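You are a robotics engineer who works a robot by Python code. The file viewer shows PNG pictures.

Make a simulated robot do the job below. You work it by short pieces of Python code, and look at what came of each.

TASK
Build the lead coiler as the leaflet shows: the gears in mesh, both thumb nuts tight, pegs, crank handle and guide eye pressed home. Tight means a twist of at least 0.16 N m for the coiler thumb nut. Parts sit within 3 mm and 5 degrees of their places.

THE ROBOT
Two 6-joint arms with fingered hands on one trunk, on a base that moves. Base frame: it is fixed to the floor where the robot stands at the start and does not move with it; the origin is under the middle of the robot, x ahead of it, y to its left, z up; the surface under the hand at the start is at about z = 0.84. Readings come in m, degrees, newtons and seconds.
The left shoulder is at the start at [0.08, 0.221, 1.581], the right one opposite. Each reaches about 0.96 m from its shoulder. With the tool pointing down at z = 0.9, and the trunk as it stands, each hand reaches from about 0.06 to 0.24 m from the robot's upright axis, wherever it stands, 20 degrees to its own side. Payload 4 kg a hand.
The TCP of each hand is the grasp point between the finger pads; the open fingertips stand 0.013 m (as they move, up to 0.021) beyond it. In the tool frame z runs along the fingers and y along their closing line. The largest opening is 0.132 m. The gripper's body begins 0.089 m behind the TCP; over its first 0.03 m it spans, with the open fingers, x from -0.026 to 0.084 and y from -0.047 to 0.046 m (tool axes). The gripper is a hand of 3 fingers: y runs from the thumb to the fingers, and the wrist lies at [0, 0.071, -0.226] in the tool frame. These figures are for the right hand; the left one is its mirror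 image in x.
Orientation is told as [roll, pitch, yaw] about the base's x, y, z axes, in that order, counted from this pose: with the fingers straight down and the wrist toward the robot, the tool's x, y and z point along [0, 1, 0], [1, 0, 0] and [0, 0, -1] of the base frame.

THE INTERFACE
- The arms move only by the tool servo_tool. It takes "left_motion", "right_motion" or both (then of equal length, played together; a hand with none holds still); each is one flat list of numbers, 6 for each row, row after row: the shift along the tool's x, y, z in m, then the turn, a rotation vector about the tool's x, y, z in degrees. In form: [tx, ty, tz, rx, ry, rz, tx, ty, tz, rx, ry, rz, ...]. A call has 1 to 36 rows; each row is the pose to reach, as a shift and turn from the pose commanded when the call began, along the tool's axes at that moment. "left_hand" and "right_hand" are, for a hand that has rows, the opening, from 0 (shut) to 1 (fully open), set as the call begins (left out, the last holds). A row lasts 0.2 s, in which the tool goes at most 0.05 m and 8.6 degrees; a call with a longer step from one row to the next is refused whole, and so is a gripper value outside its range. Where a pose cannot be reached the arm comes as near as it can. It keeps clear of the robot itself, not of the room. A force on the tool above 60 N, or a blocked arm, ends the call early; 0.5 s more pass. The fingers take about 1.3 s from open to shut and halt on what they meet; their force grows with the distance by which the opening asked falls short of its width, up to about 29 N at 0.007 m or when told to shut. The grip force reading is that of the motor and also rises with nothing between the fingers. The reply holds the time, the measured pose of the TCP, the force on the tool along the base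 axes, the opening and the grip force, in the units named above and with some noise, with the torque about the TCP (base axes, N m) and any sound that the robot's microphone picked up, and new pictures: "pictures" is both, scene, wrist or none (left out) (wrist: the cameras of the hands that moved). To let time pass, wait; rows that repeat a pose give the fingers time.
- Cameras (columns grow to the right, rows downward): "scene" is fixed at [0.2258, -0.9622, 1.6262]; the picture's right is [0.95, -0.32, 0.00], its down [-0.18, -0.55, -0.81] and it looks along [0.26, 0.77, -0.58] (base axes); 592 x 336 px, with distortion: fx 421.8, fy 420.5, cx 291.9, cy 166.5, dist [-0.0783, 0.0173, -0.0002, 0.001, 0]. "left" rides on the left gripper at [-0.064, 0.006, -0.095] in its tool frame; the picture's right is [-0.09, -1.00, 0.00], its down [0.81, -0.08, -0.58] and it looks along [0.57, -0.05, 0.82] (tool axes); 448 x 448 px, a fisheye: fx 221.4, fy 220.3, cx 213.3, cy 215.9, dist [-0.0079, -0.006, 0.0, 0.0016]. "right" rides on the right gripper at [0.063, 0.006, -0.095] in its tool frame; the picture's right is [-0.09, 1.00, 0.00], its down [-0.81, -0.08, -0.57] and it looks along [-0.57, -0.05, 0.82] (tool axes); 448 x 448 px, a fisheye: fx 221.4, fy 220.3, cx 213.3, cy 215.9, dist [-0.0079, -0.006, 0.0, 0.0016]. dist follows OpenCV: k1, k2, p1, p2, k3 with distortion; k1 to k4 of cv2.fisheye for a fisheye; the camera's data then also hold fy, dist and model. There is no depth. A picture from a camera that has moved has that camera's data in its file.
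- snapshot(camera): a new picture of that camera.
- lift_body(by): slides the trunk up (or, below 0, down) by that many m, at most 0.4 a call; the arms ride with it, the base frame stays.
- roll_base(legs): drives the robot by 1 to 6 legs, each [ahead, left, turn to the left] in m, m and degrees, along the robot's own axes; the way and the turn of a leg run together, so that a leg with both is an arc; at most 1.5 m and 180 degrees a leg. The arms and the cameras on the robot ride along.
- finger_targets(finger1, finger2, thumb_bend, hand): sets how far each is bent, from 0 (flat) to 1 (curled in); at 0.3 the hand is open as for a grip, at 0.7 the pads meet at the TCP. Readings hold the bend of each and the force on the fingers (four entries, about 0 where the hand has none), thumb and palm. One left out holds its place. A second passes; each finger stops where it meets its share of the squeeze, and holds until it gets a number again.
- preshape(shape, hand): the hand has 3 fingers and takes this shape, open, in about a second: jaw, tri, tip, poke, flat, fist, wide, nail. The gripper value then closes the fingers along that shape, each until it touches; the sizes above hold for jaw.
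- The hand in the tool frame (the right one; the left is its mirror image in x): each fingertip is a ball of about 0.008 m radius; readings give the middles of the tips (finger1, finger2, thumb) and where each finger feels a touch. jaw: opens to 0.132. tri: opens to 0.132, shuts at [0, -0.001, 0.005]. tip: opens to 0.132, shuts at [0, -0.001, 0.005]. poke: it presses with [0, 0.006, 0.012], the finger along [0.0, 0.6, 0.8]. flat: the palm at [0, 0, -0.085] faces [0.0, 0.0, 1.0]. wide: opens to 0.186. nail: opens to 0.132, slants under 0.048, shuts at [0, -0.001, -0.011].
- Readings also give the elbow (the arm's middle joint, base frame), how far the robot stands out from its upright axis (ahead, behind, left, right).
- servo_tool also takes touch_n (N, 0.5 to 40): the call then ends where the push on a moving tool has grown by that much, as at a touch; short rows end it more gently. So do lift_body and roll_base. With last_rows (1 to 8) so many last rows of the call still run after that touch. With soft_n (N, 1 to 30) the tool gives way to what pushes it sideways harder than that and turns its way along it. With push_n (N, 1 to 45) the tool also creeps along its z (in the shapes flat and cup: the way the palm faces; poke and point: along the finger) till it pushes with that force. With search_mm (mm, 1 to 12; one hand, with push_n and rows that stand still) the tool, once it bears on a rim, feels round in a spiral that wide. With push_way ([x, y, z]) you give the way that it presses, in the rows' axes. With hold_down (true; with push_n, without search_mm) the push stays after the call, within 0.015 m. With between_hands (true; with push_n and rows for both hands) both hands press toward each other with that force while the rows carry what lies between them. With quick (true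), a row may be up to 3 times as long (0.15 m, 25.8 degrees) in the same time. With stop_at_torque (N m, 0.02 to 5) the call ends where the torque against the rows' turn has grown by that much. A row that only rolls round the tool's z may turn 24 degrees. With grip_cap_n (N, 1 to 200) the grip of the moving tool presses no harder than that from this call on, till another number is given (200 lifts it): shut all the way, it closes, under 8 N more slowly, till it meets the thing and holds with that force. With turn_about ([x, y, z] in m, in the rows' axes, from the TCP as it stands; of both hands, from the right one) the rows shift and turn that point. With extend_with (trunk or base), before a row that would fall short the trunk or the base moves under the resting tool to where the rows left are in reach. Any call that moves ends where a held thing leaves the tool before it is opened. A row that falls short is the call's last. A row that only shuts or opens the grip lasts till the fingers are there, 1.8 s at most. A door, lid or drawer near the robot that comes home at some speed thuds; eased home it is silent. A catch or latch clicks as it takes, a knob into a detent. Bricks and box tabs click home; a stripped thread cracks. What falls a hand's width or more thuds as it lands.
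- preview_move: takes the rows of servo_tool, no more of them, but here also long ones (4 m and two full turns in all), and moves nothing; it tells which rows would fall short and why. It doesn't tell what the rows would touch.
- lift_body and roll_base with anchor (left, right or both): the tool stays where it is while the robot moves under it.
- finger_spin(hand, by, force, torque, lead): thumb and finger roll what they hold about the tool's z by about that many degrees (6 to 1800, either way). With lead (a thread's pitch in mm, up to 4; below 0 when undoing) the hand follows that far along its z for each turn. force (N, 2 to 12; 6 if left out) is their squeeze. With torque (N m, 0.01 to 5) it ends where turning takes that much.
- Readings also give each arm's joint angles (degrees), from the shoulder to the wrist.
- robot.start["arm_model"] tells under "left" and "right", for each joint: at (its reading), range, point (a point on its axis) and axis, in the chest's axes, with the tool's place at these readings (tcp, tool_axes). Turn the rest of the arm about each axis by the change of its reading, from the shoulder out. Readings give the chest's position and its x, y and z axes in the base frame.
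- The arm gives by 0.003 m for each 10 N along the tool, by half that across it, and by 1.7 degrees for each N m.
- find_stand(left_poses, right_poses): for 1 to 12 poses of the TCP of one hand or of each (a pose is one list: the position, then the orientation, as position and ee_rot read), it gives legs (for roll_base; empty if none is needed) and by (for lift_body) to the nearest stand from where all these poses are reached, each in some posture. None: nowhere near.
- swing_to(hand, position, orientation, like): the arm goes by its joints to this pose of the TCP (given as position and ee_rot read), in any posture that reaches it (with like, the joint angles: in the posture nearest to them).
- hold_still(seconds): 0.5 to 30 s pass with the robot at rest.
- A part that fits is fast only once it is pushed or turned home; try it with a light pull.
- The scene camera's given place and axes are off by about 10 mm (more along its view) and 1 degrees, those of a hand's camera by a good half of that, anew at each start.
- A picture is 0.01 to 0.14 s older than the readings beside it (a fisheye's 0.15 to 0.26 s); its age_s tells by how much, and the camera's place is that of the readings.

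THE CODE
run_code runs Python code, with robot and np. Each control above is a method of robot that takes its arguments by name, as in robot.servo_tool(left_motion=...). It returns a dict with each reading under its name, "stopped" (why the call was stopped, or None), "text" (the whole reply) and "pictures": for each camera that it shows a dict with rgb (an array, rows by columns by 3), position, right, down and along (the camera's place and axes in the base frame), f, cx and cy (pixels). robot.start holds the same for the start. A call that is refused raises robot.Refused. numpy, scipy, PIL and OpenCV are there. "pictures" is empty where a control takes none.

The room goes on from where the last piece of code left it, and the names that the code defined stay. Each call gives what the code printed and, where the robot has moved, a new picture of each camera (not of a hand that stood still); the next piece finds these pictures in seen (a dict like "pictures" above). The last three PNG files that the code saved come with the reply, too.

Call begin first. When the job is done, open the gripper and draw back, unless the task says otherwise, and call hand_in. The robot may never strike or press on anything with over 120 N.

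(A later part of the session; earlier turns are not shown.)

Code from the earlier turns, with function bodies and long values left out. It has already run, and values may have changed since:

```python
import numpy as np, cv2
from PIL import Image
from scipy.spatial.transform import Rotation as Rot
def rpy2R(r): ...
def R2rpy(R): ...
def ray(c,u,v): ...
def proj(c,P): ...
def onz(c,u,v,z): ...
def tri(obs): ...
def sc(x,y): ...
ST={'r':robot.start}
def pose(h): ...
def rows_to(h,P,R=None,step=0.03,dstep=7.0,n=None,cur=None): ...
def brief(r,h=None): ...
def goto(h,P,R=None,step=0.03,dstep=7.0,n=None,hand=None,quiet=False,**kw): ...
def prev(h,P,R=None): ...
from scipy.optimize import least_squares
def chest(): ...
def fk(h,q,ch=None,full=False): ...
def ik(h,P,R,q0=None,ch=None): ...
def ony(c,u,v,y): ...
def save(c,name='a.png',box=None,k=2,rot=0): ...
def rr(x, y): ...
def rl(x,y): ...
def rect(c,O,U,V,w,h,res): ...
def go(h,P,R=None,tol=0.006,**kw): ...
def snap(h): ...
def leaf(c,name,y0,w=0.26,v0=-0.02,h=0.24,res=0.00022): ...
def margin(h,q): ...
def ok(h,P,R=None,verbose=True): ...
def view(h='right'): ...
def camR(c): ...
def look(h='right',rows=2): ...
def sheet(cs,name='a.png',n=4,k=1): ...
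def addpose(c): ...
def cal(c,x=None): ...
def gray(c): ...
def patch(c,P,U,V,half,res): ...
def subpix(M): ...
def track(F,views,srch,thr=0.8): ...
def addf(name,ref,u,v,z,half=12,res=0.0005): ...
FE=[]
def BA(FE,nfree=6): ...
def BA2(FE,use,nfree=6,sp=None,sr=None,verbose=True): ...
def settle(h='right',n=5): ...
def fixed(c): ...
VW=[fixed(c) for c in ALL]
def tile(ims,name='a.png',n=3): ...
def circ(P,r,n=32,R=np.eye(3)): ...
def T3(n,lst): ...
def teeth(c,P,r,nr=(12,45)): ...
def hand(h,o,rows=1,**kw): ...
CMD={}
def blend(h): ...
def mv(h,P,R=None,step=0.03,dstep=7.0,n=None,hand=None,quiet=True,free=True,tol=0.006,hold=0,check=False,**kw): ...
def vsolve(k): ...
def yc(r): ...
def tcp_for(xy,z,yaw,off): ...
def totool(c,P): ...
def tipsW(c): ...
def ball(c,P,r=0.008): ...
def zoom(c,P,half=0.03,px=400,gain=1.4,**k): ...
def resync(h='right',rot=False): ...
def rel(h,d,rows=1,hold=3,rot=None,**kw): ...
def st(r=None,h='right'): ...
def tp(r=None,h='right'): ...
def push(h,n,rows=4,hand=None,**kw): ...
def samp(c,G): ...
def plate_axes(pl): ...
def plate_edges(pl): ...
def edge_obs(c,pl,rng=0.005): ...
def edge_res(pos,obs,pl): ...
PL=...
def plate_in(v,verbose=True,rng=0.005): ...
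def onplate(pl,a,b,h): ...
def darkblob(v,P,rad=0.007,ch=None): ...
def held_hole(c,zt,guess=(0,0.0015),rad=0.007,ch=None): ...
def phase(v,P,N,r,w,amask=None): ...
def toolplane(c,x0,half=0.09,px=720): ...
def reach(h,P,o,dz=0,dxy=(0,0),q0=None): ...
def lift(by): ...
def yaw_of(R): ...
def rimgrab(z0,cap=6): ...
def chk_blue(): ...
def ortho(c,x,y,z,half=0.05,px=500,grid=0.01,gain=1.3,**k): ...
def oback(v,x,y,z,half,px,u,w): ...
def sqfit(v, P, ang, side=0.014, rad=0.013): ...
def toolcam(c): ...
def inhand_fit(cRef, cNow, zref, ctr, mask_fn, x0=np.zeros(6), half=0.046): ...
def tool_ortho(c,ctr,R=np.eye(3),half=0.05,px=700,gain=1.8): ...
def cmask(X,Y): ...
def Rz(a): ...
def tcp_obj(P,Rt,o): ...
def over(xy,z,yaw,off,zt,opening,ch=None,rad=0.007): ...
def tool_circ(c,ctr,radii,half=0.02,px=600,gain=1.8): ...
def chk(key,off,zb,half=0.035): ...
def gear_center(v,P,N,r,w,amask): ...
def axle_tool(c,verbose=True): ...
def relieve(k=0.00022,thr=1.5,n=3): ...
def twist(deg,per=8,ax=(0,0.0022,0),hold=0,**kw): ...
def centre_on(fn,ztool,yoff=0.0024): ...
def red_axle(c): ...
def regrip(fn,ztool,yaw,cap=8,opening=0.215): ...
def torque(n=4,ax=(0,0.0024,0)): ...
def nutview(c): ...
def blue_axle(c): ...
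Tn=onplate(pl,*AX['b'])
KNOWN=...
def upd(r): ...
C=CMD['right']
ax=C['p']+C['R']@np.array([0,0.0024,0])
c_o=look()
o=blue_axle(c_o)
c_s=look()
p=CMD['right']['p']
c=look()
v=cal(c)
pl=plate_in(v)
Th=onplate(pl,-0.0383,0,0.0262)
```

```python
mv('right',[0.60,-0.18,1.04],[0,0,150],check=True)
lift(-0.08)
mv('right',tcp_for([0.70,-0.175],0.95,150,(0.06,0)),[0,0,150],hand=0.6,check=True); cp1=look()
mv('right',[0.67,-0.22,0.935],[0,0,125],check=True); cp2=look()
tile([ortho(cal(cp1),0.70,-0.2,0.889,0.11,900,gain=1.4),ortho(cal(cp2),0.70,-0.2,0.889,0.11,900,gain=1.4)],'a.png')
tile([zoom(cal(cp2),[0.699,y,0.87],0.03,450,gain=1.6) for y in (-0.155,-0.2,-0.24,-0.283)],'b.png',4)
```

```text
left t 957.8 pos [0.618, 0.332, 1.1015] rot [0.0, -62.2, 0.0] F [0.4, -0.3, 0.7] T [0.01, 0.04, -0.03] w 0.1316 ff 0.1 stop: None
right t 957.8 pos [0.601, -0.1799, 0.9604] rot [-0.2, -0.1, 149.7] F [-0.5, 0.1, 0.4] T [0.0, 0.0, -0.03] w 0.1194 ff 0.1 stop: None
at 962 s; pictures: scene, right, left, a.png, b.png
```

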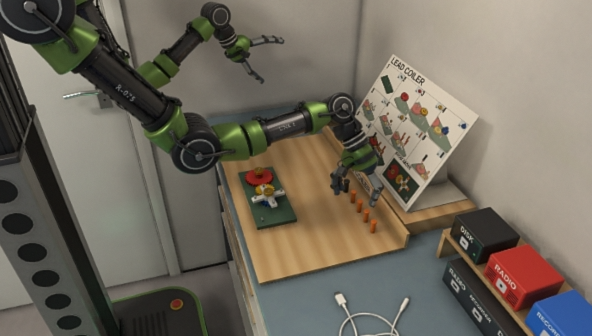

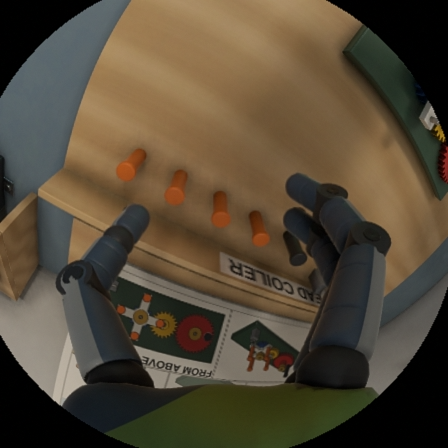

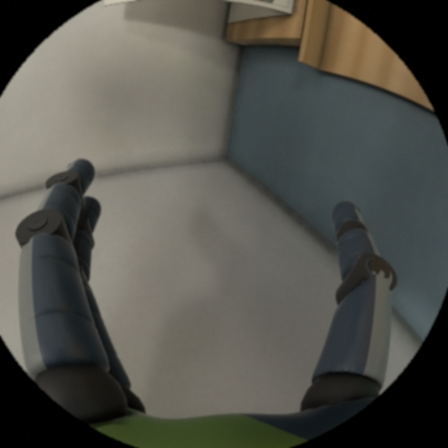

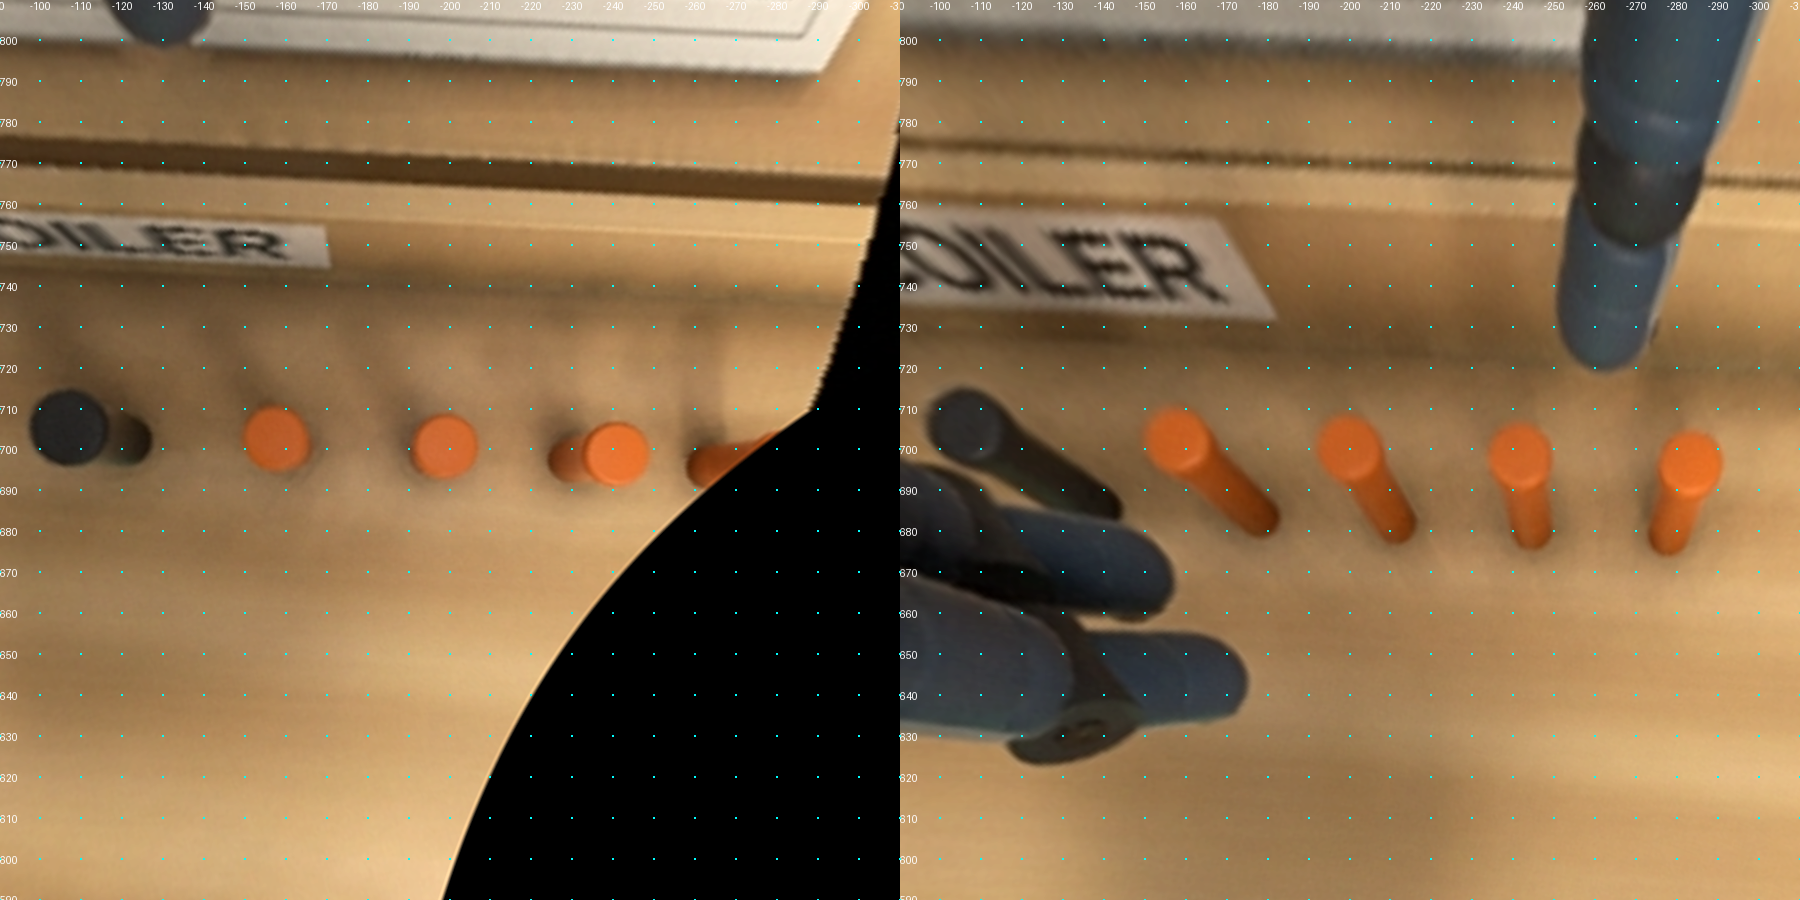

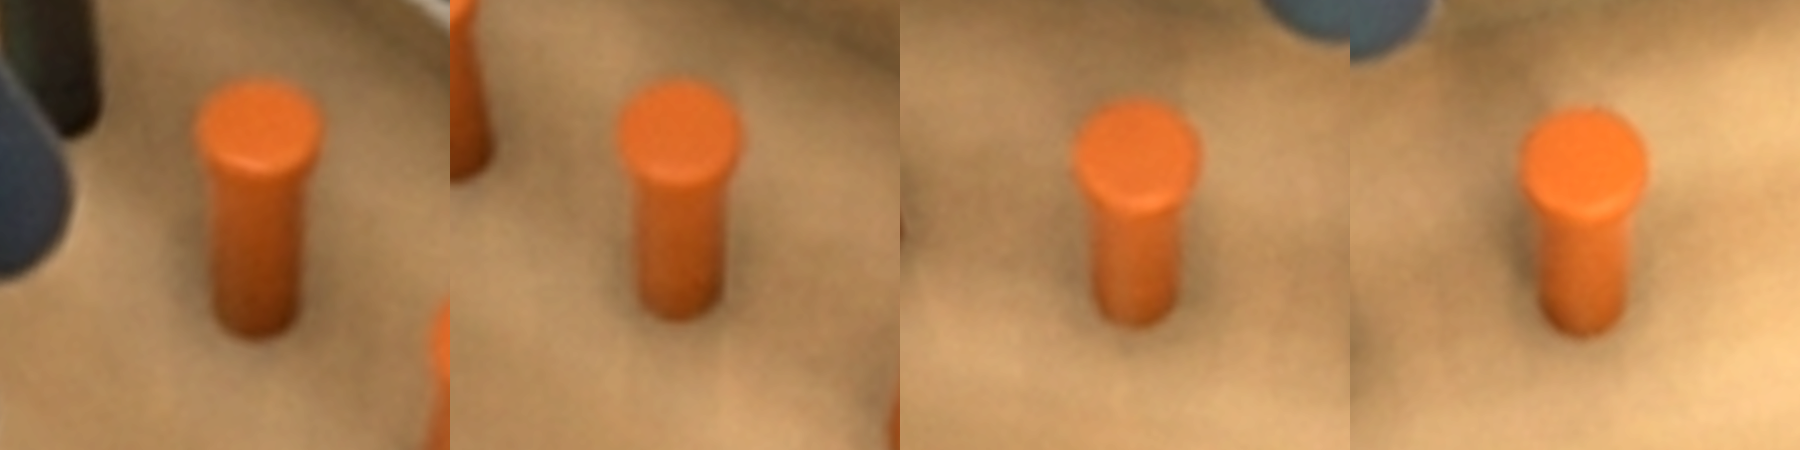

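```python
PEG=[np.array(p) for p in [(0.7026,-0.1578),(0.7007,-0.1993),(0.6988,-0.241),(0.6965,-0.283)]]
def capfit(v,P,r=0.00775,score=lambda col: col[...,0]-1.0*col[...,1]-0.5*col[...,2],arc=None,rng=0.003,sign=1):
    # circle fit to the outline of a cap in the horizontal plane through P
    P=np.array(P,float)
    for it in range(3):
        A=[];b=[]
        for a in np.arange(0,360,7.5):
            if arc is not None and not arc(a): continue
            n=np.array([np.cos(np.radians(a)),np.sin(np.radians(a)),0]); s=np.linspace(-rng,rng,25)
            col,_=samp(v,P+n*(r+s[:,None])); g=score(col)*sign; hi=g[:4].mean();lo=g[-4:].mean()
            if hi-lo<8: continue
            m=(hi+lo)/2; j=np.where((g[:-1]>m)&(g[1:]<=m))[0]
            if len(j)!=1: continue
            j=j[0]; A.append([n[0],n[1],1]); b.append(s[j]+(s[1]-s[0])*(g[j]-m)/(g[j]-g[j+1]))
        A=np.array(A);b=np.array(b)*1000
        x=least_squares(lambda x:np.r_[A@x-b,x[2]*1.0],np.zeros(3),loss='soft_l1',f_scale=0.1).x/1000
        P[:2]+=x[:2]
    return P,r+x[2],len(b)
def far_arc(v,P,w=125):
    d=np.asarray(P)-v['position']; a0=np.degrees(np.arctan2(d[1],d[0])); return lambda a: abs((a-a0+180)%360-180)<w
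for p in PEG[:3]:
    v1=cal(cp1);v2=cal(cp2)
    a,ra,na=capfit(v1,[*p,0.889],arc=far_arc(v1,[*p,0.889])); b,rb,nb=capfit(v2,[*p,0.889],arc=far_arc(v2,[*p,0.889]))
    print(a,ra,na,b,rb,nb,tri([(v1,*proj(v1,a)),(v2,*proj(v2,b))])[0])
PT=0.8895
mv('right',tcp_for(PEG[0],0.935,172,(0,0.0035)),[0,0,172],hand=0.2,check=True)
mv('right',tcp_for(PEG[0],0.91,172,(0,0.0035)),[0,0,172],step=0.008,check=True)
c=look(); v=cal(c); P,r_,n_=capfit(v,[*PEG[0],PT],arc=far_arc(v,[*PEG[0],PT])); o=totool(c,P); print(P,r_,n_,o)
tile([zoom(v,[*PEG[0],0.875],0.04,700,gain=1.8,marks=[circ(P,0.00775),circ([*P[:2],0.851],0.006)])],'a.png')
```

```text
[ 0.7028 -0.1573  0.889 ] 0.007912440778366924 33 [ 0.7023 -0.1579  0.889 ] 0.007814881812181587 33 [ 0.7029 -0.1572  0.8881]
[ 0.7009 -0.199   0.889 ] 0.007915300108735396 33 [ 0.7005 -0.1998  0.889 ] 0.007779912829733125 33 [ 0.7011 -0.1992  0.8879]
[ 0.699  -0.2407  0.889 ] 0.007872827619407488 33 [ 0.6985 -0.2416  0.889 ] 0.0077869706142868825 33 [ 0.6991 -0.2414  0.8878]
[ 0.7031 -0.1574  0.8895] 0.007797309930023696 33 [-0.0006  0.0035  0.0202]
at 966 s; pictures: scene, right, a.png
```

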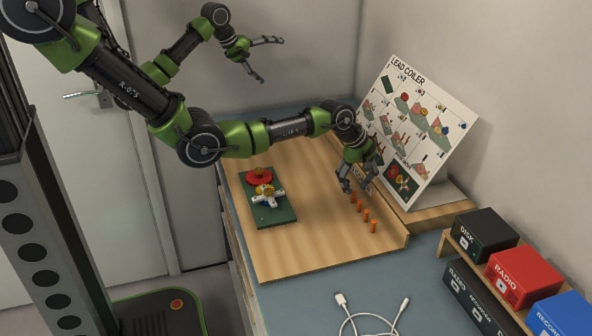

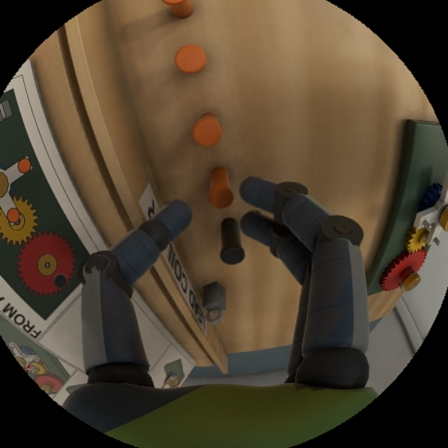

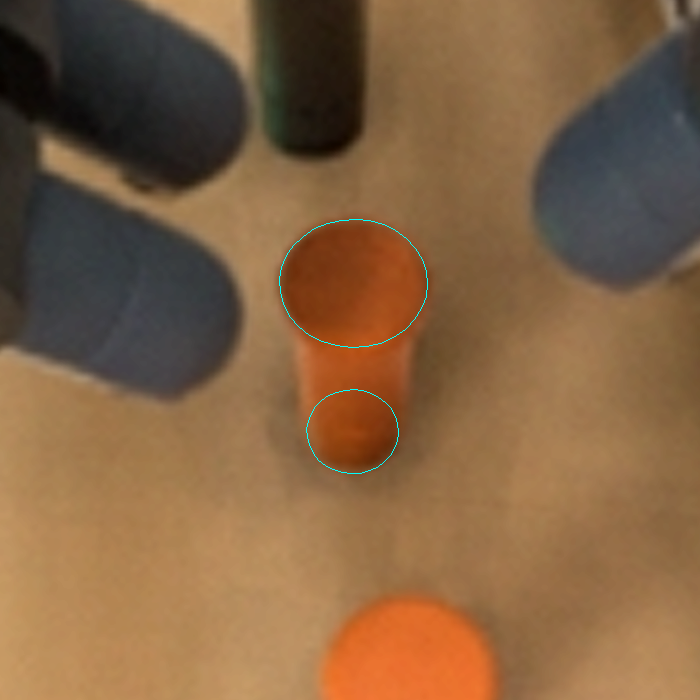

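```python
def peg_grab(xy,yaw,ztop=PT,zg=0.876,rc=0.0079,rs=0.0065,yo=0.0032,score=None,cap=5,first=True,op=0.2):
    kw={} if score is None else dict(score=score)
    def see():
        c=look(); v=cal(c); P,r_,n_=capfit(v,[*xy,ztop],rc,arc=far_arc(v,[*xy,ztop]),**kw); o=totool(c,P); print('  seen',P,round(r_*1000,2),n_,np.round(o*1000,1)); 
        if n_<15 or np.hypot(o[0],o[1]-yo)>0.004: raise RuntimeError('peg not where expected')
        return c,P,o
    if first:
        mv('right',tcp_for(xy,0.94,yaw,(0,yo)),[0,0,yaw],hand=op,check=True)
        mv('right',tcp_for(xy,0.91,yaw,(0,yo)),[0,0,yaw],step=0.008,check=True)
    c,P,o=see()
    p=CMD['right']['p']+c['tR']@np.array([o[0],o[1]-yo,0])
    mv('right',[p[0],p[1],zg],step=0.005,free=False)
    for i in range(3):
        c,P,o=see()
        if np.hypot(o[0],o[1]-yo)<0.0007: break
        d=c['tR']@np.array([o[0],o[1]-yo,0]); rel('right',d*0.8,hold=1)
    r=hand('right',0.0,rows=10,grip_cap_n=cap); st(r); tp(r)
    cA=look(); st(); 
    return c,cA,P,o
c0,cA,P,o=peg_grab(PEG[0],172,first=False)
ztop=o[2]; zb=ztop+0.0385
def peg_show(c,top,bot,rc=0.0079,rs=0.0065,half=0.035):
    v=cal(c); W=lambda o:c['tp']+c['tR']@np.asarray(o)
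    return zoom(v,W([0,0.003,0.008]),half,700,gain=2.2,marks=[circ(W(top),rc),circ(W(bot),rs)])
tile([peg_show(c0,o,[o[0],o[1],zb]),peg_show(cA,o,[o[0],o[1],zb])],'a.png')
```

```text
seen [ 0.7031 -0.1576  0.8895] 7.8 33 [-0.4  3.6 20.3]
  seen [ 0.7017 -0.1595  0.8895] 7.72 34 [  1.    3.7 -13.8]
  seen [ 0.7016 -0.1583  0.8895] 7.83 34 [ -0.5   2.5 -12.7]
  seen [ 0.7015 -0.1583  0.8895] 7.82 34 [ -0.6   2.7 -12.6]
t 974.5 p [0.7054, -0.1592, 0.8744] rot [0.1, -0.3, 172.1] Fm [0.37, -0.02, 0.18] T [0.02, 0.02, 0.0] w 0.0035 g 4.0 ff [2.1, 1.8, 3.7] |  
   tips [[11.4, 12.5, 5.7], [-11.0, 9.3, 5.2], [-0.6, -9.2, 3.9]] touch [[5.3, 7.9, 5.9], [-4.8, 7.5, 4.6], [0.1, -1.6, 4.1]]
t 975.0 p [0.7054, -0.1592, 0.8744] rot [0.1, -0.3, 172.1] Fm [0.13, 0.2, 0.33] T [0.0, 0.0, -0.02] w 0.0035 g 4.3 ff [2.1, 1.9, 3.6] |
at 975 s; pictures: scene, right, a.png
```

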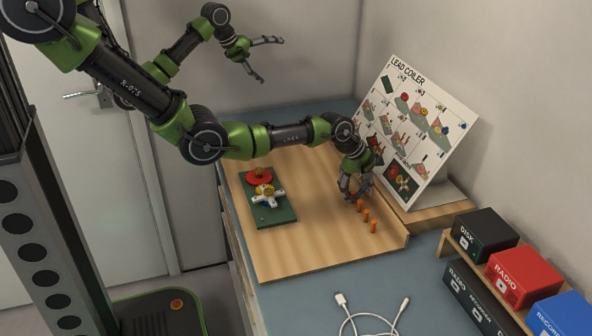

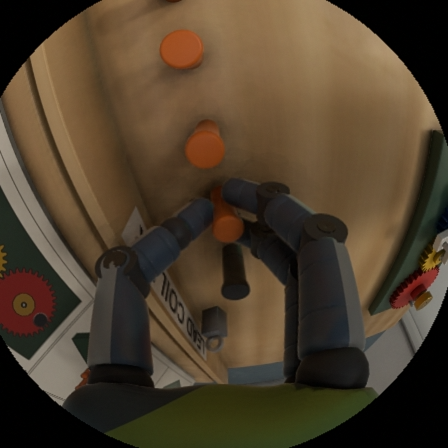

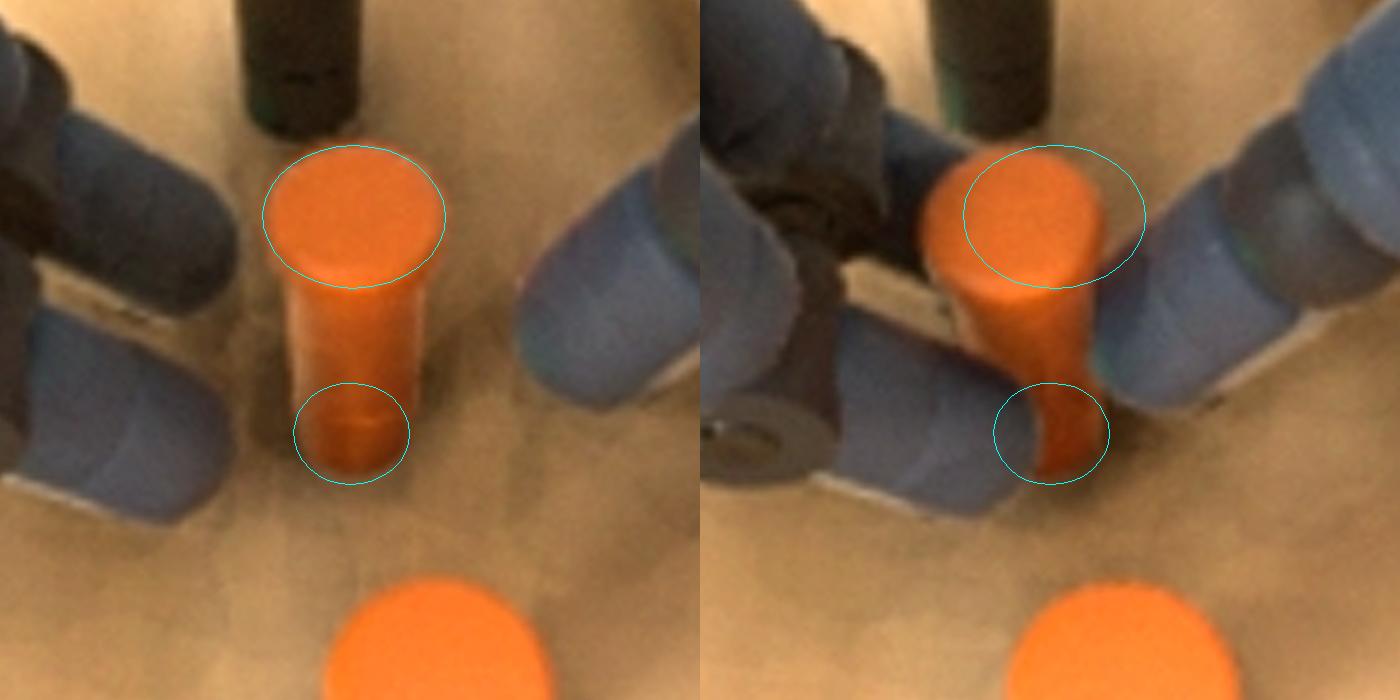

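```python
hand('right',0.06,rows=3); hand('right',0.11,rows=3); r=hand('right',0.16,rows=3); st(r)
c0,cA,P,o=peg_grab(PEG[0],172,first=False,yo=0.0048)
ztop=o[2]; zb=ztop+0.0385
tile([peg_show(c0,o,[o[0],o[1],zb]),peg_show(cA,o,[o[0],o[1],zb])],'a.png')
```

```text
t 978.6 p [0.7054, -0.1592, 0.8744] rot [0.1, -0.3, 172.1] Fm [0.09, 0.09, 0.18] T [0.01, -0.02, 0.02] w 0.0195 g 0.0 ff [0.1, 0.1, 0.1] |  
  seen [ 0.7019 -0.1604  0.8895] 7.69 34 [  1.7   3.3 -15.1]
  seen [ 0.702  -0.1601  0.8895] 7.55 33 [  0.3   4.9 -14.5]
t 983.4 p [0.7069, -0.1603, 0.8749] rot [0.1, -0.3, 172.1] Fm [-0.51, 0.31, 0.06] T [-0.02, 0.0, 0.04] w 0.0017 g 4.7 ff [1.9, 4.5, 4.8] |  
   tips [[11.9, 7.9, 5.6], [-11.7, 10.3, 5.8], [-0.4, -10.0, 4.2]] touch [[5.6, 4.9, 4.6], [-6.8, 6.0, 5.9], [-0.4, -2.3, 3.5]]
t 983.9 p [0.707, -0.1604, 0.8749] rot [0.1, -0.3, 172.1] Fm [-0.6, 0.73, -0.33] T [0.01, 0.01, 0.0] w 0.0011 g 4.8 ff [2.0, 4.7, 5.2] |
at 984 s; pictures: scene, a.png
```

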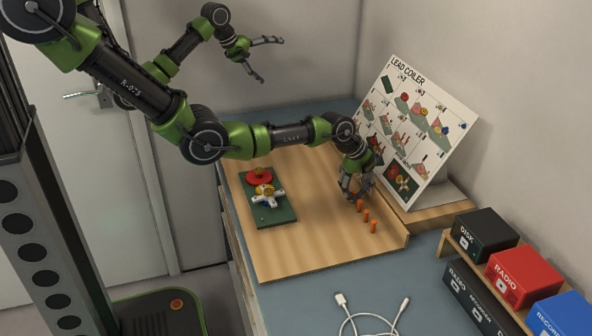

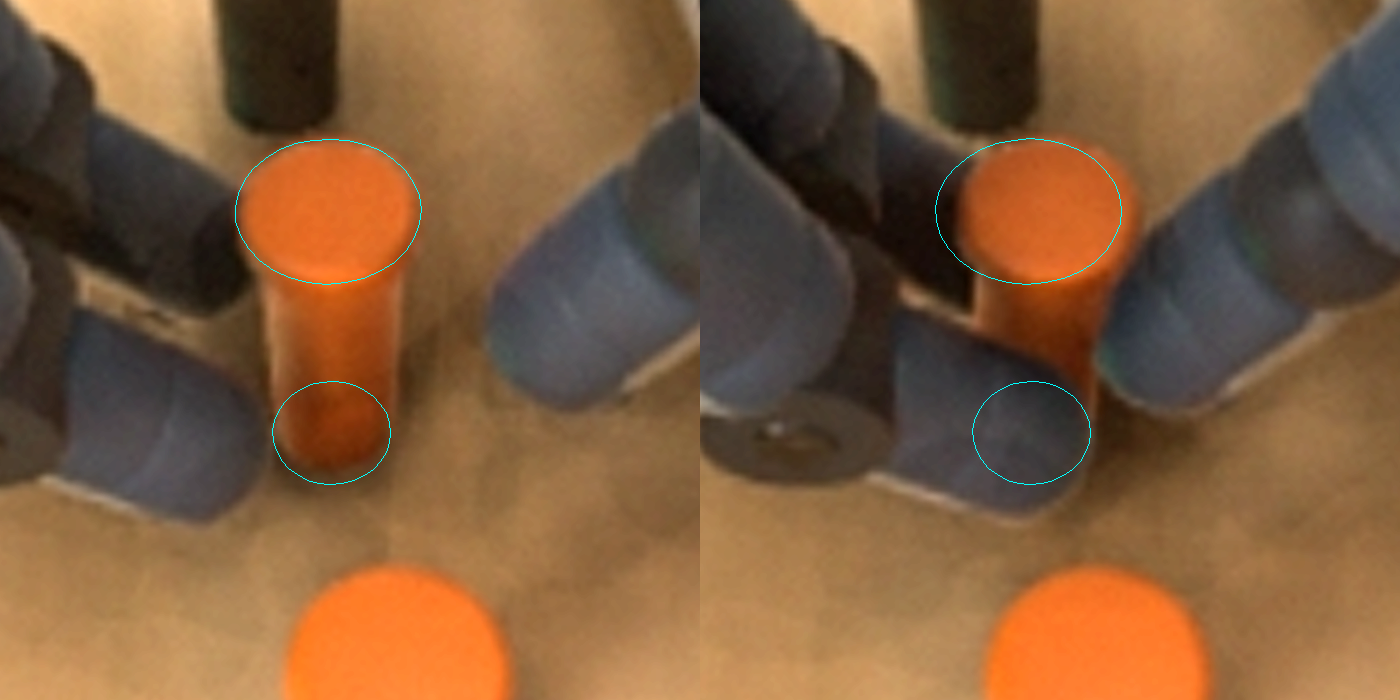

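```python
for F in FE:
    if F['n']=='L' and 'T' not in F and len(F['obs'])>=4:
        cr=VW[F['ref']]; T_,m=patch(cr,F['P'],F['U'],F['V'],F['half'],F['res']); F['T']=cv2.GaussianBlur(T_.mean(2),(0,0),1.0)
def refine(c,verbose=True):
    v=cal(c); P=[];uv=[]
    for F in FE:
        if 'T' not in F: continue
        D=F['P']-v['position']; dist=np.linalg.norm(D); N=np.cross(F['U'],F['V'])
        q=proj(v,F['P'])
        if abs(D@N)/dist<0.3 or dist>0.35 or np.hypot(*(q-[213,216]))>225 or q.min()<12 or q.max()>436: continue
        I,m=patch(v,F['P'],F['U'],F['V'],F['half']+7,F['res'])
        s=subpix(cv2.matchTemplate(cv2.GaussianBlur(I.mean(2),(0,0),0.6),F['T'],cv2.TM_CCOEFF_NORMED))
        if s is None or s[2]<0.9: continue
        P.append(F['P']);uv.append(proj(v,F['P']+F['U']*s[0]*F['res']+F['V']*s[1]*F['res']))
    c=dict(c)
    if len(P)<5: print('  refine: few',len(P)); return c
    P=np.array(P);uv=np.array(uv)
    s=least_squares(lambda e:np.r_[(proj(dict(v,position=v['position']+e/1000),P)-uv).ravel(),e*0.15],np.zeros(3),loss='soft_l1',f_scale=0.15)
    c['tp']=c['tp']+s.x/1000
    if verbose: print('  refine',len(P),np.round(s.x,2),round(np.median(np.abs(s.fun)),2))
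    return c
rc=[refine(x) for x in (cp1,cp2,c,c0,cA)]
obs=[]
for x in rc[:4]:
    v=cal(x); P,r_,n_=capfit(v,[*PEG[0],0.888],0.0079,arc=far_arc(v,[*PEG[0],0.888])); print(P,r_,n_); obs.append((v,*proj(v,P)))
print(tri(obs[:3]))
```

```text
refine 37 [-0.04 -1.28 -1.1 ] 0.06
  refine 25 [ 0.26 -1.24 -0.96] 0.06
  refine 8 [-0.12 -1.55 -1.66] 0.08
  refine: few 2
  refine: few 3
[ 0.7028 -0.1586  0.888 ] 0.007911442223563419 33
[ 0.7026 -0.159   0.888 ] 0.00784013050043657 33
[ 0.7029 -0.1591  0.888 ] 0.007793196313286137 33
[ 0.7022 -0.1589  0.888 ] 0.007682880019043944 33
(array([ 0.7029, -0.1586,  0.8874]), [array([-0.2,  0. ]), array([ 0. , -0.1]), array([0.1, 0.1])])
at 984 s; pictures: none, as the robot has not moved
```

```python
nl=np.array([-np.cos(np.radians(-2.6)),-np.sin(np.radians(-2.6)),0]); Ul=np.array([nl[1],-nl[0],0])*-1; Vl=np.array([0,0,-1.]); Ol=np.array([0.7625,0.0,0.87])
views=[VW[k] for k in (0,1,4,5,7,8,9,10,11,12,13,22,26,30)]
ref=views.index(VW[11]) if False else 8
tile([Image.fromarray(rect(views[8],Ol+Ul*-0.05*np.sign(-Ul[1])+[0,0,0.025],Ul*np.sign(-Ul[1]),Vl,0.25,0.05,0.0002))],'a.png')
Ul=Ul*np.sign(-Ul[1])
NF=[]
for s_ in np.arange(-0.018,0.165,0.012):
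    P=Ol+Ul*s_+[0,0,0.002]
    best=None
    for ref in (8,7,1):
        F=dict(n='L',ref=ref,uv=tuple(proj(views[ref],P)),P=P.copy(),U=Ul,V=Vl,half=14,res=0.0006)
        for it in range(2):
            ob=track(F,views,8,0.85)
            if len(ob)<4: break
            Q,e=tri([(views[k],u_,v_) for k,u_,v_ in ob]); e=np.abs(np.array(e)).max(1); ob=[o_ for o_,x in zip(ob,e) if x<0.6]
            if len(ob)<4: break
            Q,e=tri([(views[k],u_,v_) for k,u_,v_ in ob]); F['P']=Q; F['obs']=ob; F['err']=np.abs(e).max()
        if 'obs' in F and (best is None or len(F['obs'])>len(best['obs'])): best=F
    if best:
        T_,m=patch(views[best['ref']],best['P'],Ul,Vl,14,0.0006); best['T']=cv2.GaussianBlur(T_.mean(2),(0,0),1.0); NF.append(best); print(best['P'],len(best['obs']),best['err'])
FE+=NF
rc=[refine(x) for x in (cp1,cp2,c,c0,cA)]
```

```text
[0.7619 0.0173 0.8728] 12 0.4
[0.7615 0.0053 0.8729] 12 0.4
[ 0.7373 -0.0285  0.8914] 8 0.4
[ 0.7594 -0.0306  0.8733] 12 0.5
[ 0.7591 -0.0425  0.873 ] 14 0.5
[ 0.7586 -0.0544  0.873 ] 13 0.5
[ 0.758  -0.0663  0.873 ] 13 0.4
[ 0.7574 -0.0782  0.873 ] 10 0.4
[ 0.7569 -0.0901  0.8731] 10 0.5
[ 0.7564 -0.1021  0.873 ] 10 0.4
[ 0.756  -0.1141  0.8729] 9 0.4
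[ 0.7553 -0.1259  0.873 ] 9 0.5
[ 0.7547 -0.1379  0.873 ] 10 0.5
[ 0.7542 -0.1498  0.873 ] 12 0.4
[ 0.7532 -0.1617  0.8735] 10 0.4
  refine 44 [-0.03 -1.26 -1.1 ] 0.06
  refine 37 [ 0.34 -1.13 -0.93] 0.08
  refine 10 [-0.23 -1.55 -1.62] 0.14
  refine 6 [ 1.26 -0.34  0.17] 0.15
  refine 6 [ 0.8  -0.75  0.36] 0.12
at 984 s; pictures: a.png
```

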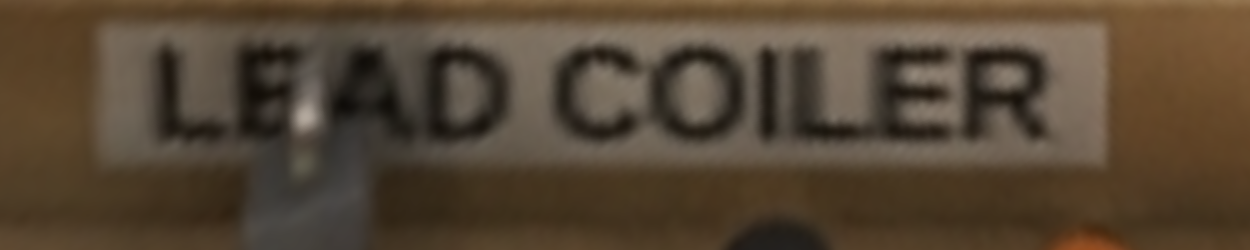

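```python
FE=[F for F in FE if not (F['n']=='L' and F['P'][0]<0.745 and 'T' in F)]
PT=0.8877;BZ=0.8505
def cap_in_tool(c,guess,rc=0.0079,score=None):
    kw={} if score is None else dict(score=score)
    v=cal(c); G=c['tp']+c['tR']@np.asarray(guess); P,r_,n_=capfit(v,G,rc,arc=far_arc(v,G,115),**kw); return totool(c,P),r_,n_
c0r=refine(c0); zt=c0r['tp'][2]-PT
top0,_,_=cap_in_tool(c0r,[-0.001,0.0048,zt]); bot=top0+c0r['tR'].T@np.array([0,0,BZ-PT]); print('top0',top0,'bot',bot)
print('gripped',cap_in_tool(cA,top0+[0,-0.0018,0]))
r=rel('right',[0,0,0.012],rows=3); st(r)
cB=look(rows=4); st(); tp(); top,r_,n_=cap_in_tool(cB,top0+[0,-0.0018,0]); print('lifted',top,r_,n_)
ax=bot-top; ax/=np.linalg.norm(ax); print('lean deg',np.degrees(ax[:2]))
tile([peg_show(cA,top,bot),peg_show(cB,top,bot)],'a.png')
```

```text
refine 6 [ 1.26 -0.34  0.17] 0.15
top0 [-0.0013  0.0049 -0.0125] bot [-0.0014  0.0047  0.0247]
gripped (array([-0.0015,  0.003 , -0.0125]), np.float64(0.00768354059322541), 30)
t 985.2 p [0.708, -0.1608, 0.8874] rot [0.1, -0.3, 172.1] Fm [0.15, 0.24, 0.17] T [0.04, 0.05, 0.01] w 0.0011 g 5.2 ff [1.9, 4.4, 5.4] |  
t 986.1 p [0.7081, -0.1607, 0.8874] rot [0.1, -0.3, 172.1] Fm [0.06, -0.13, -0.15] T [0.01, 0.0, 0.02] w 0.0011 g 4.9 ff [2.0, 4.3, 5.4] |  
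   tips [[11.9, 7.9, 5.6], [-11.7, 10.3, 5.8], [-0.4, -10.0, 4.2]] touch [[4.9, 4.3, 4.6], [-7.1, 7.1, 6.4], [-0.8, -3.0, 3.9]]
lifted [-0.0016  0.0032 -0.0125] 0.007629974099045206 30
lean deg [0.2037 2.3135]
at 986 s; pictures: scene, right, a.png
```

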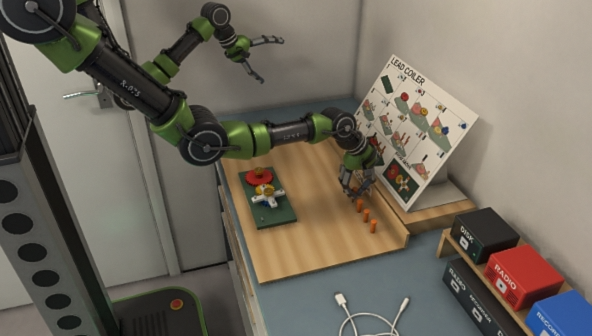

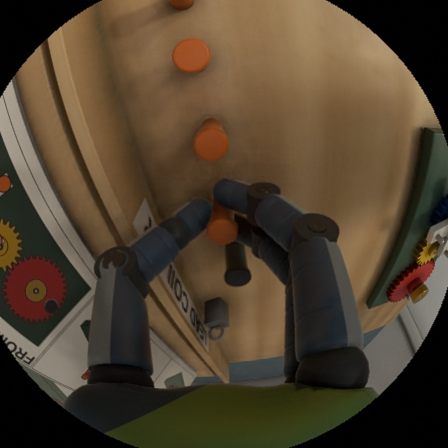

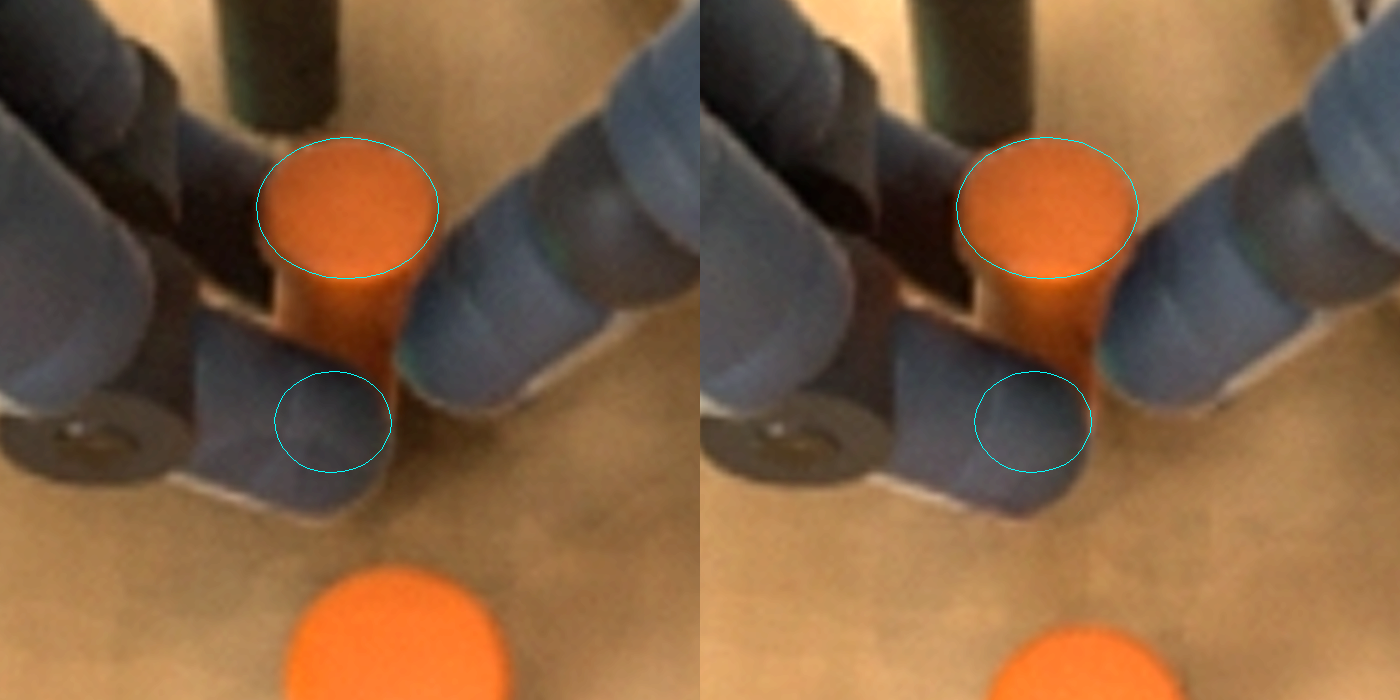

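```python
bot=np.array([-0.0014,0.0042,0.0247])
def upright(top,bot,yaw):
    ax=(bot-top)/np.linalg.norm(bot-top); z=np.array([0,0,1.]); k=np.cross(ax,z)
    return rpy2R([0,0,yaw])@Rot.from_rotvec(k).as_matrix()
PIN={'px':(0.0377,0.0018),'my':(0.0021,-0.0384),'mx':(-0.0387,-0.0034),'py':(-0.0019,0.0376)}
def pin_at(pl,k,h=0.0362): return onplate(pl,-0.0383,0,h)+[*PIN[k],0]
def align(target,bot,gap,tol=0.0004,n=4):
    for i in range(n):
        c=look(); v=cal(c); pl=plate_in(v); T=target(pl); e=T-(c['tp']+c['tR']@bot); print('  err mm',np.round(e*1000,2))
        if np.hypot(*e[:2])<tol and abs(e[2]+gap)<0.0015: break
        rel('right',[e[0]*0.85,e[1]*0.85,e[2]+gap],hold=1)
    return c,v,pl,T,e
def carry(target,top,bot,yaw,ztravel=0.975):
    Rt=upright(top,bot,yaw); p=CMD['right']['p']
    mv('right',[p[0],p[1],0.935],step=0.008)
    T=target(PL); Pt=tcp_obj(T,Rt,bot)
    mv('right',[0.62,(p[1]+Pt[1])/2,ztravel],step=0.02,check=True)
    mv('right',[Pt[0],Pt[1],ztravel],Rt,step=0.02,check=True)
    mv('right',Pt+[0,0,0.008],Rt,step=0.008,check=True)
tg=lambda pl:pin_at(pl,'px')
carry(tg,top,bot,178)
c,v,pl,T,e=align(tg,bot,0.003)
print(cap_in_tool(c,top))
def place_show(c,pl,T,top,bot):
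    v=cal(c); W=lambda o:c['tp']+c['tR']@np.asarray(o)
    return [zoom(v,T,0.03,700,gain=1.8,marks=[circ(W(top),0.0079),circ(W(bot),0.0065),circ(T,0.003),circ(T-[0,0,0.01],0.003)]),ortho(v,*onplate(pl,-0.0383,0,0.0262),0.055,700,circles=[(*pin_at(pl,k)[:2],0.003) for k in PIN])]
tile(place_show(c,pl,T,top,bot),'a.png')
```

```text
plate d [-0.5   1.2  -0.02  0.59] n [5, 24, 28, 43] med 0.06
  err mm [ 0.61  0.9  -7.34]
  plate d [-0.37  0.36  0.01 -0.21] n [5, 24, 27, 42] med 0.06
  err mm [-0.51  0.37 -3.24]
  plate d [-0.66  0.81 -0.07  1.57] n [5, 24, 27, 41] med 0.05
  err mm [-0.44 -0.2  -2.27]
  plate d [-1.66  0.65 -0.14  0.23] n [5, 24, 27, 41] med 0.06
  err mm [ 0.2  -0.13 -3.2 ]
(array([-0.0016,  0.0032, -0.0125]), np.float64(0.007689478994236458), 31)
at 997 s; pictures: scene, right, a.png
```

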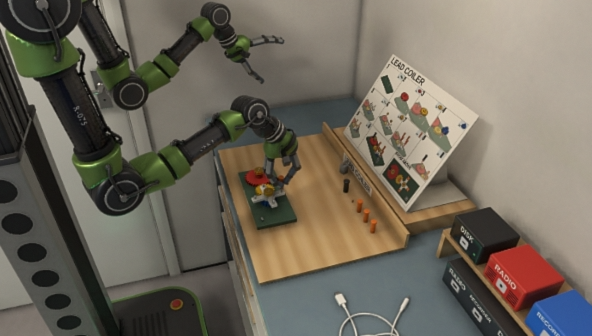

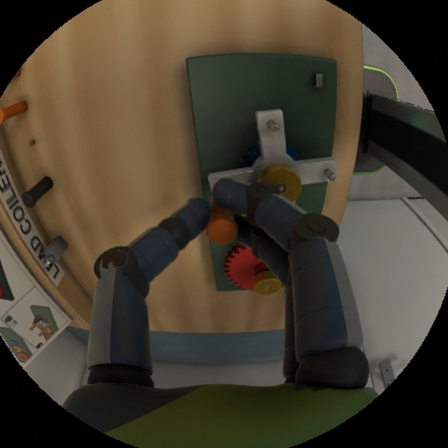

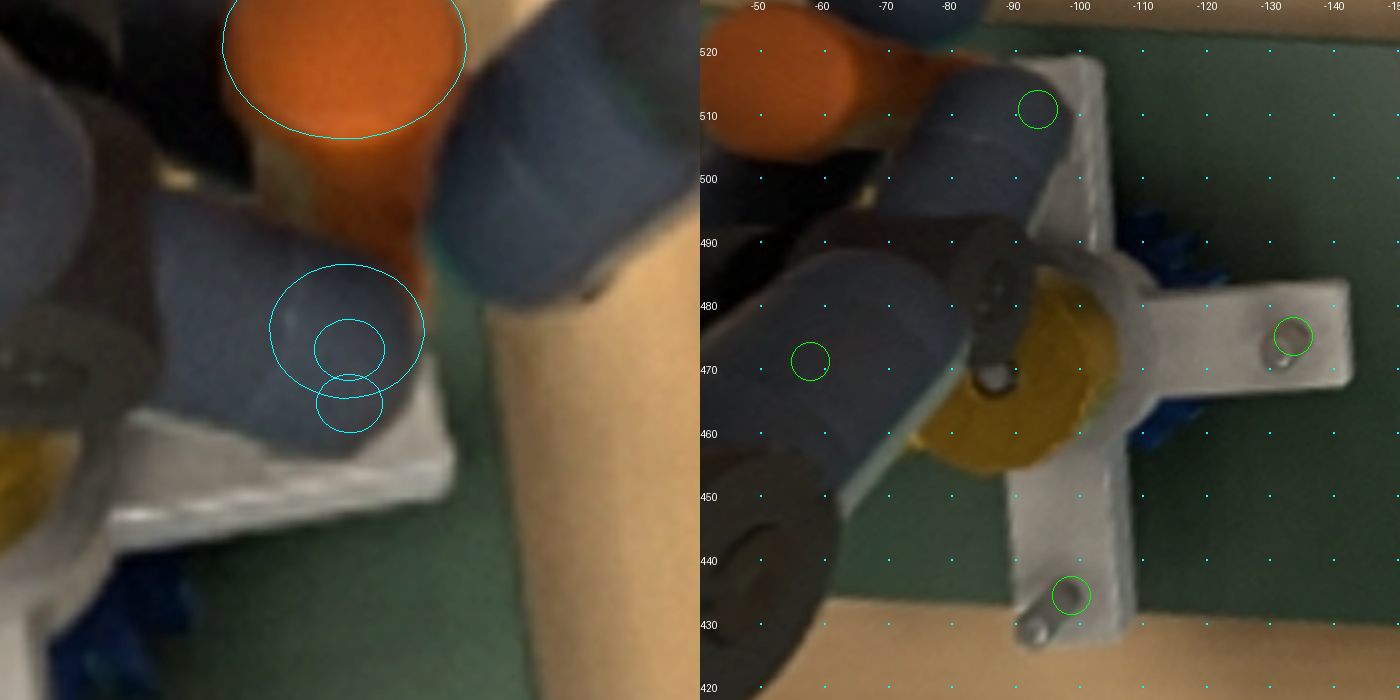

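```python
def depth(target,bot):
    c=look(); v=cal(c); pl=plate_in(v,False); T=target(pl); e=T-(c['tp']+c['tR']@bot); print('  err mm / depth',np.round(e*1000,2)); return c,pl,T,e
p=CMD['right']['p']
r=mv('right',p+[0,0,-0.014],step=0.001,touch_n=2.5); st(r); tp(r)
c,pl,T,e=depth(tg,bot); st(); print(cap_in_tool(c,top))
tile(place_show(c,pl,T,top,bot),'a.png')
```

```text
EXTRA {'stopped in row 11 (right hand)': "the force on the tool changed by as much as was asked; the commanded pose now lies on the row's line, as far along as the tool got"}
t 999.7 p [0.5155, -0.0945, 0.9237] rot [-0.2, 1.6, 177.9] Fm [-0.1, 0.8, 2.1] T [0.05, -0.01, -0.01] w 0.0013 g 5.0 ff [2.1, 4.8, 5.8] | stopped in row 11 (right hand): the force on the tool changed by as much as was asked; the commanded pose now  
   tips [[11.8, 7.1, 4.9], [-11.9, 9.1, 6.4], [-0.4, -10.0, 4.2]] touch [[5.4, 4.8, 4.3], [-7.2, 6.5, 5.0], [0.1, -3.6, 3.5]]
  err mm / depth [ 0.2  -0.34  3.38]
t 1000.2 p [0.5154, -0.0946, 0.9239] rot [-0.1, 1.6, 177.9] Fm [0.27, 0.08, 0.9] T [0.02, 0.02, 0.03] w 0.0011 g 5.1 ff [1.9, 4.7, 5.4] |  
(array([-0.0018,  0.0038, -0.0125]), np.float64(0.007623006581166552), 31)
at 1000 s; pictures: scene, right, a.png
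```

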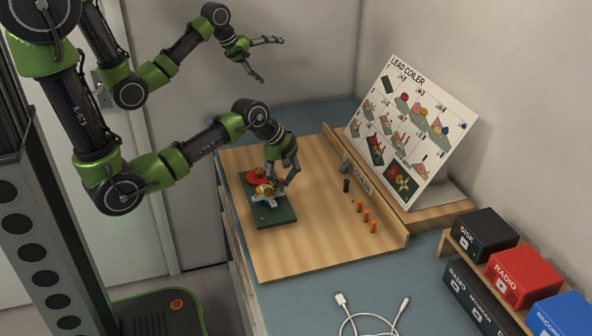

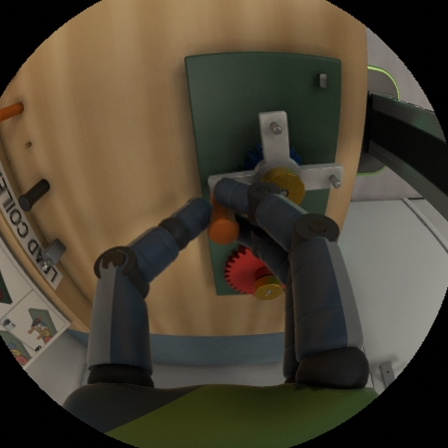

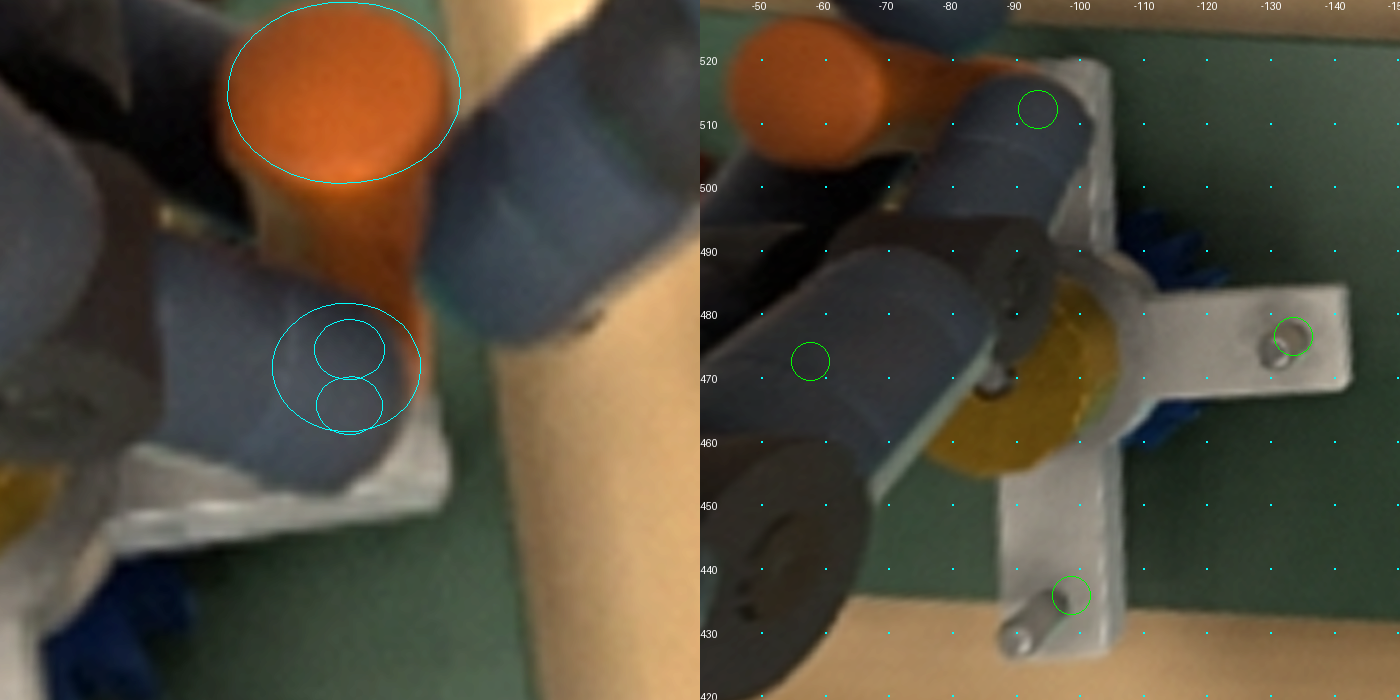

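```python
def upd(r):
    ST['r']=r
    ex={k:v for k,v in r.items() if k not in KNOWN and not k.startswith('stopped')}
    if ex: print('   EXTRA',ex)
    return r
r=push('right',4.5,rows=8); st(r); tp(r)
c,pl,T,e=depth(tg,bot); st(); print(cap_in_tool(c,top))
tile(place_show(c,pl,T,top,bot),'a.png')
```

```text
t 1002.0 p [0.5152, -0.0955, 0.9224] rot [-0.2, 1.6, 177.9] Fm [-0.09, 0.19, 2.77] T [0.01, 0.06, 0.01] w 0.0012 g 5.3 ff [2.0, 5.3, 5.4] |  
   tips [[11.8, 7.1, 4.9], [-11.9, 9.1, 6.4], [-0.4, -10.0, 4.2]] touch [[5.3, 5.0, 4.8], [-6.8, 5.8, 6.4], [-1.4, -3.3, 4.1]]
  err mm / depth [-0.39  0.    5.1 ]
t 1002.5 p [0.5152, -0.0955, 0.9224] rot [-0.2, 1.6, 177.9] Fm [-0.46, 0.28, 3.03] T [0.02, 0.01, 0.01] w 0.0012 g 4.9 ff [1.9, 5.3, 5.5] |  
(array([-0.002 ,  0.0037, -0.0125]), np.float64(0.007715931784446395), 31)
at 1003 s; pictures: scene, a.png
```

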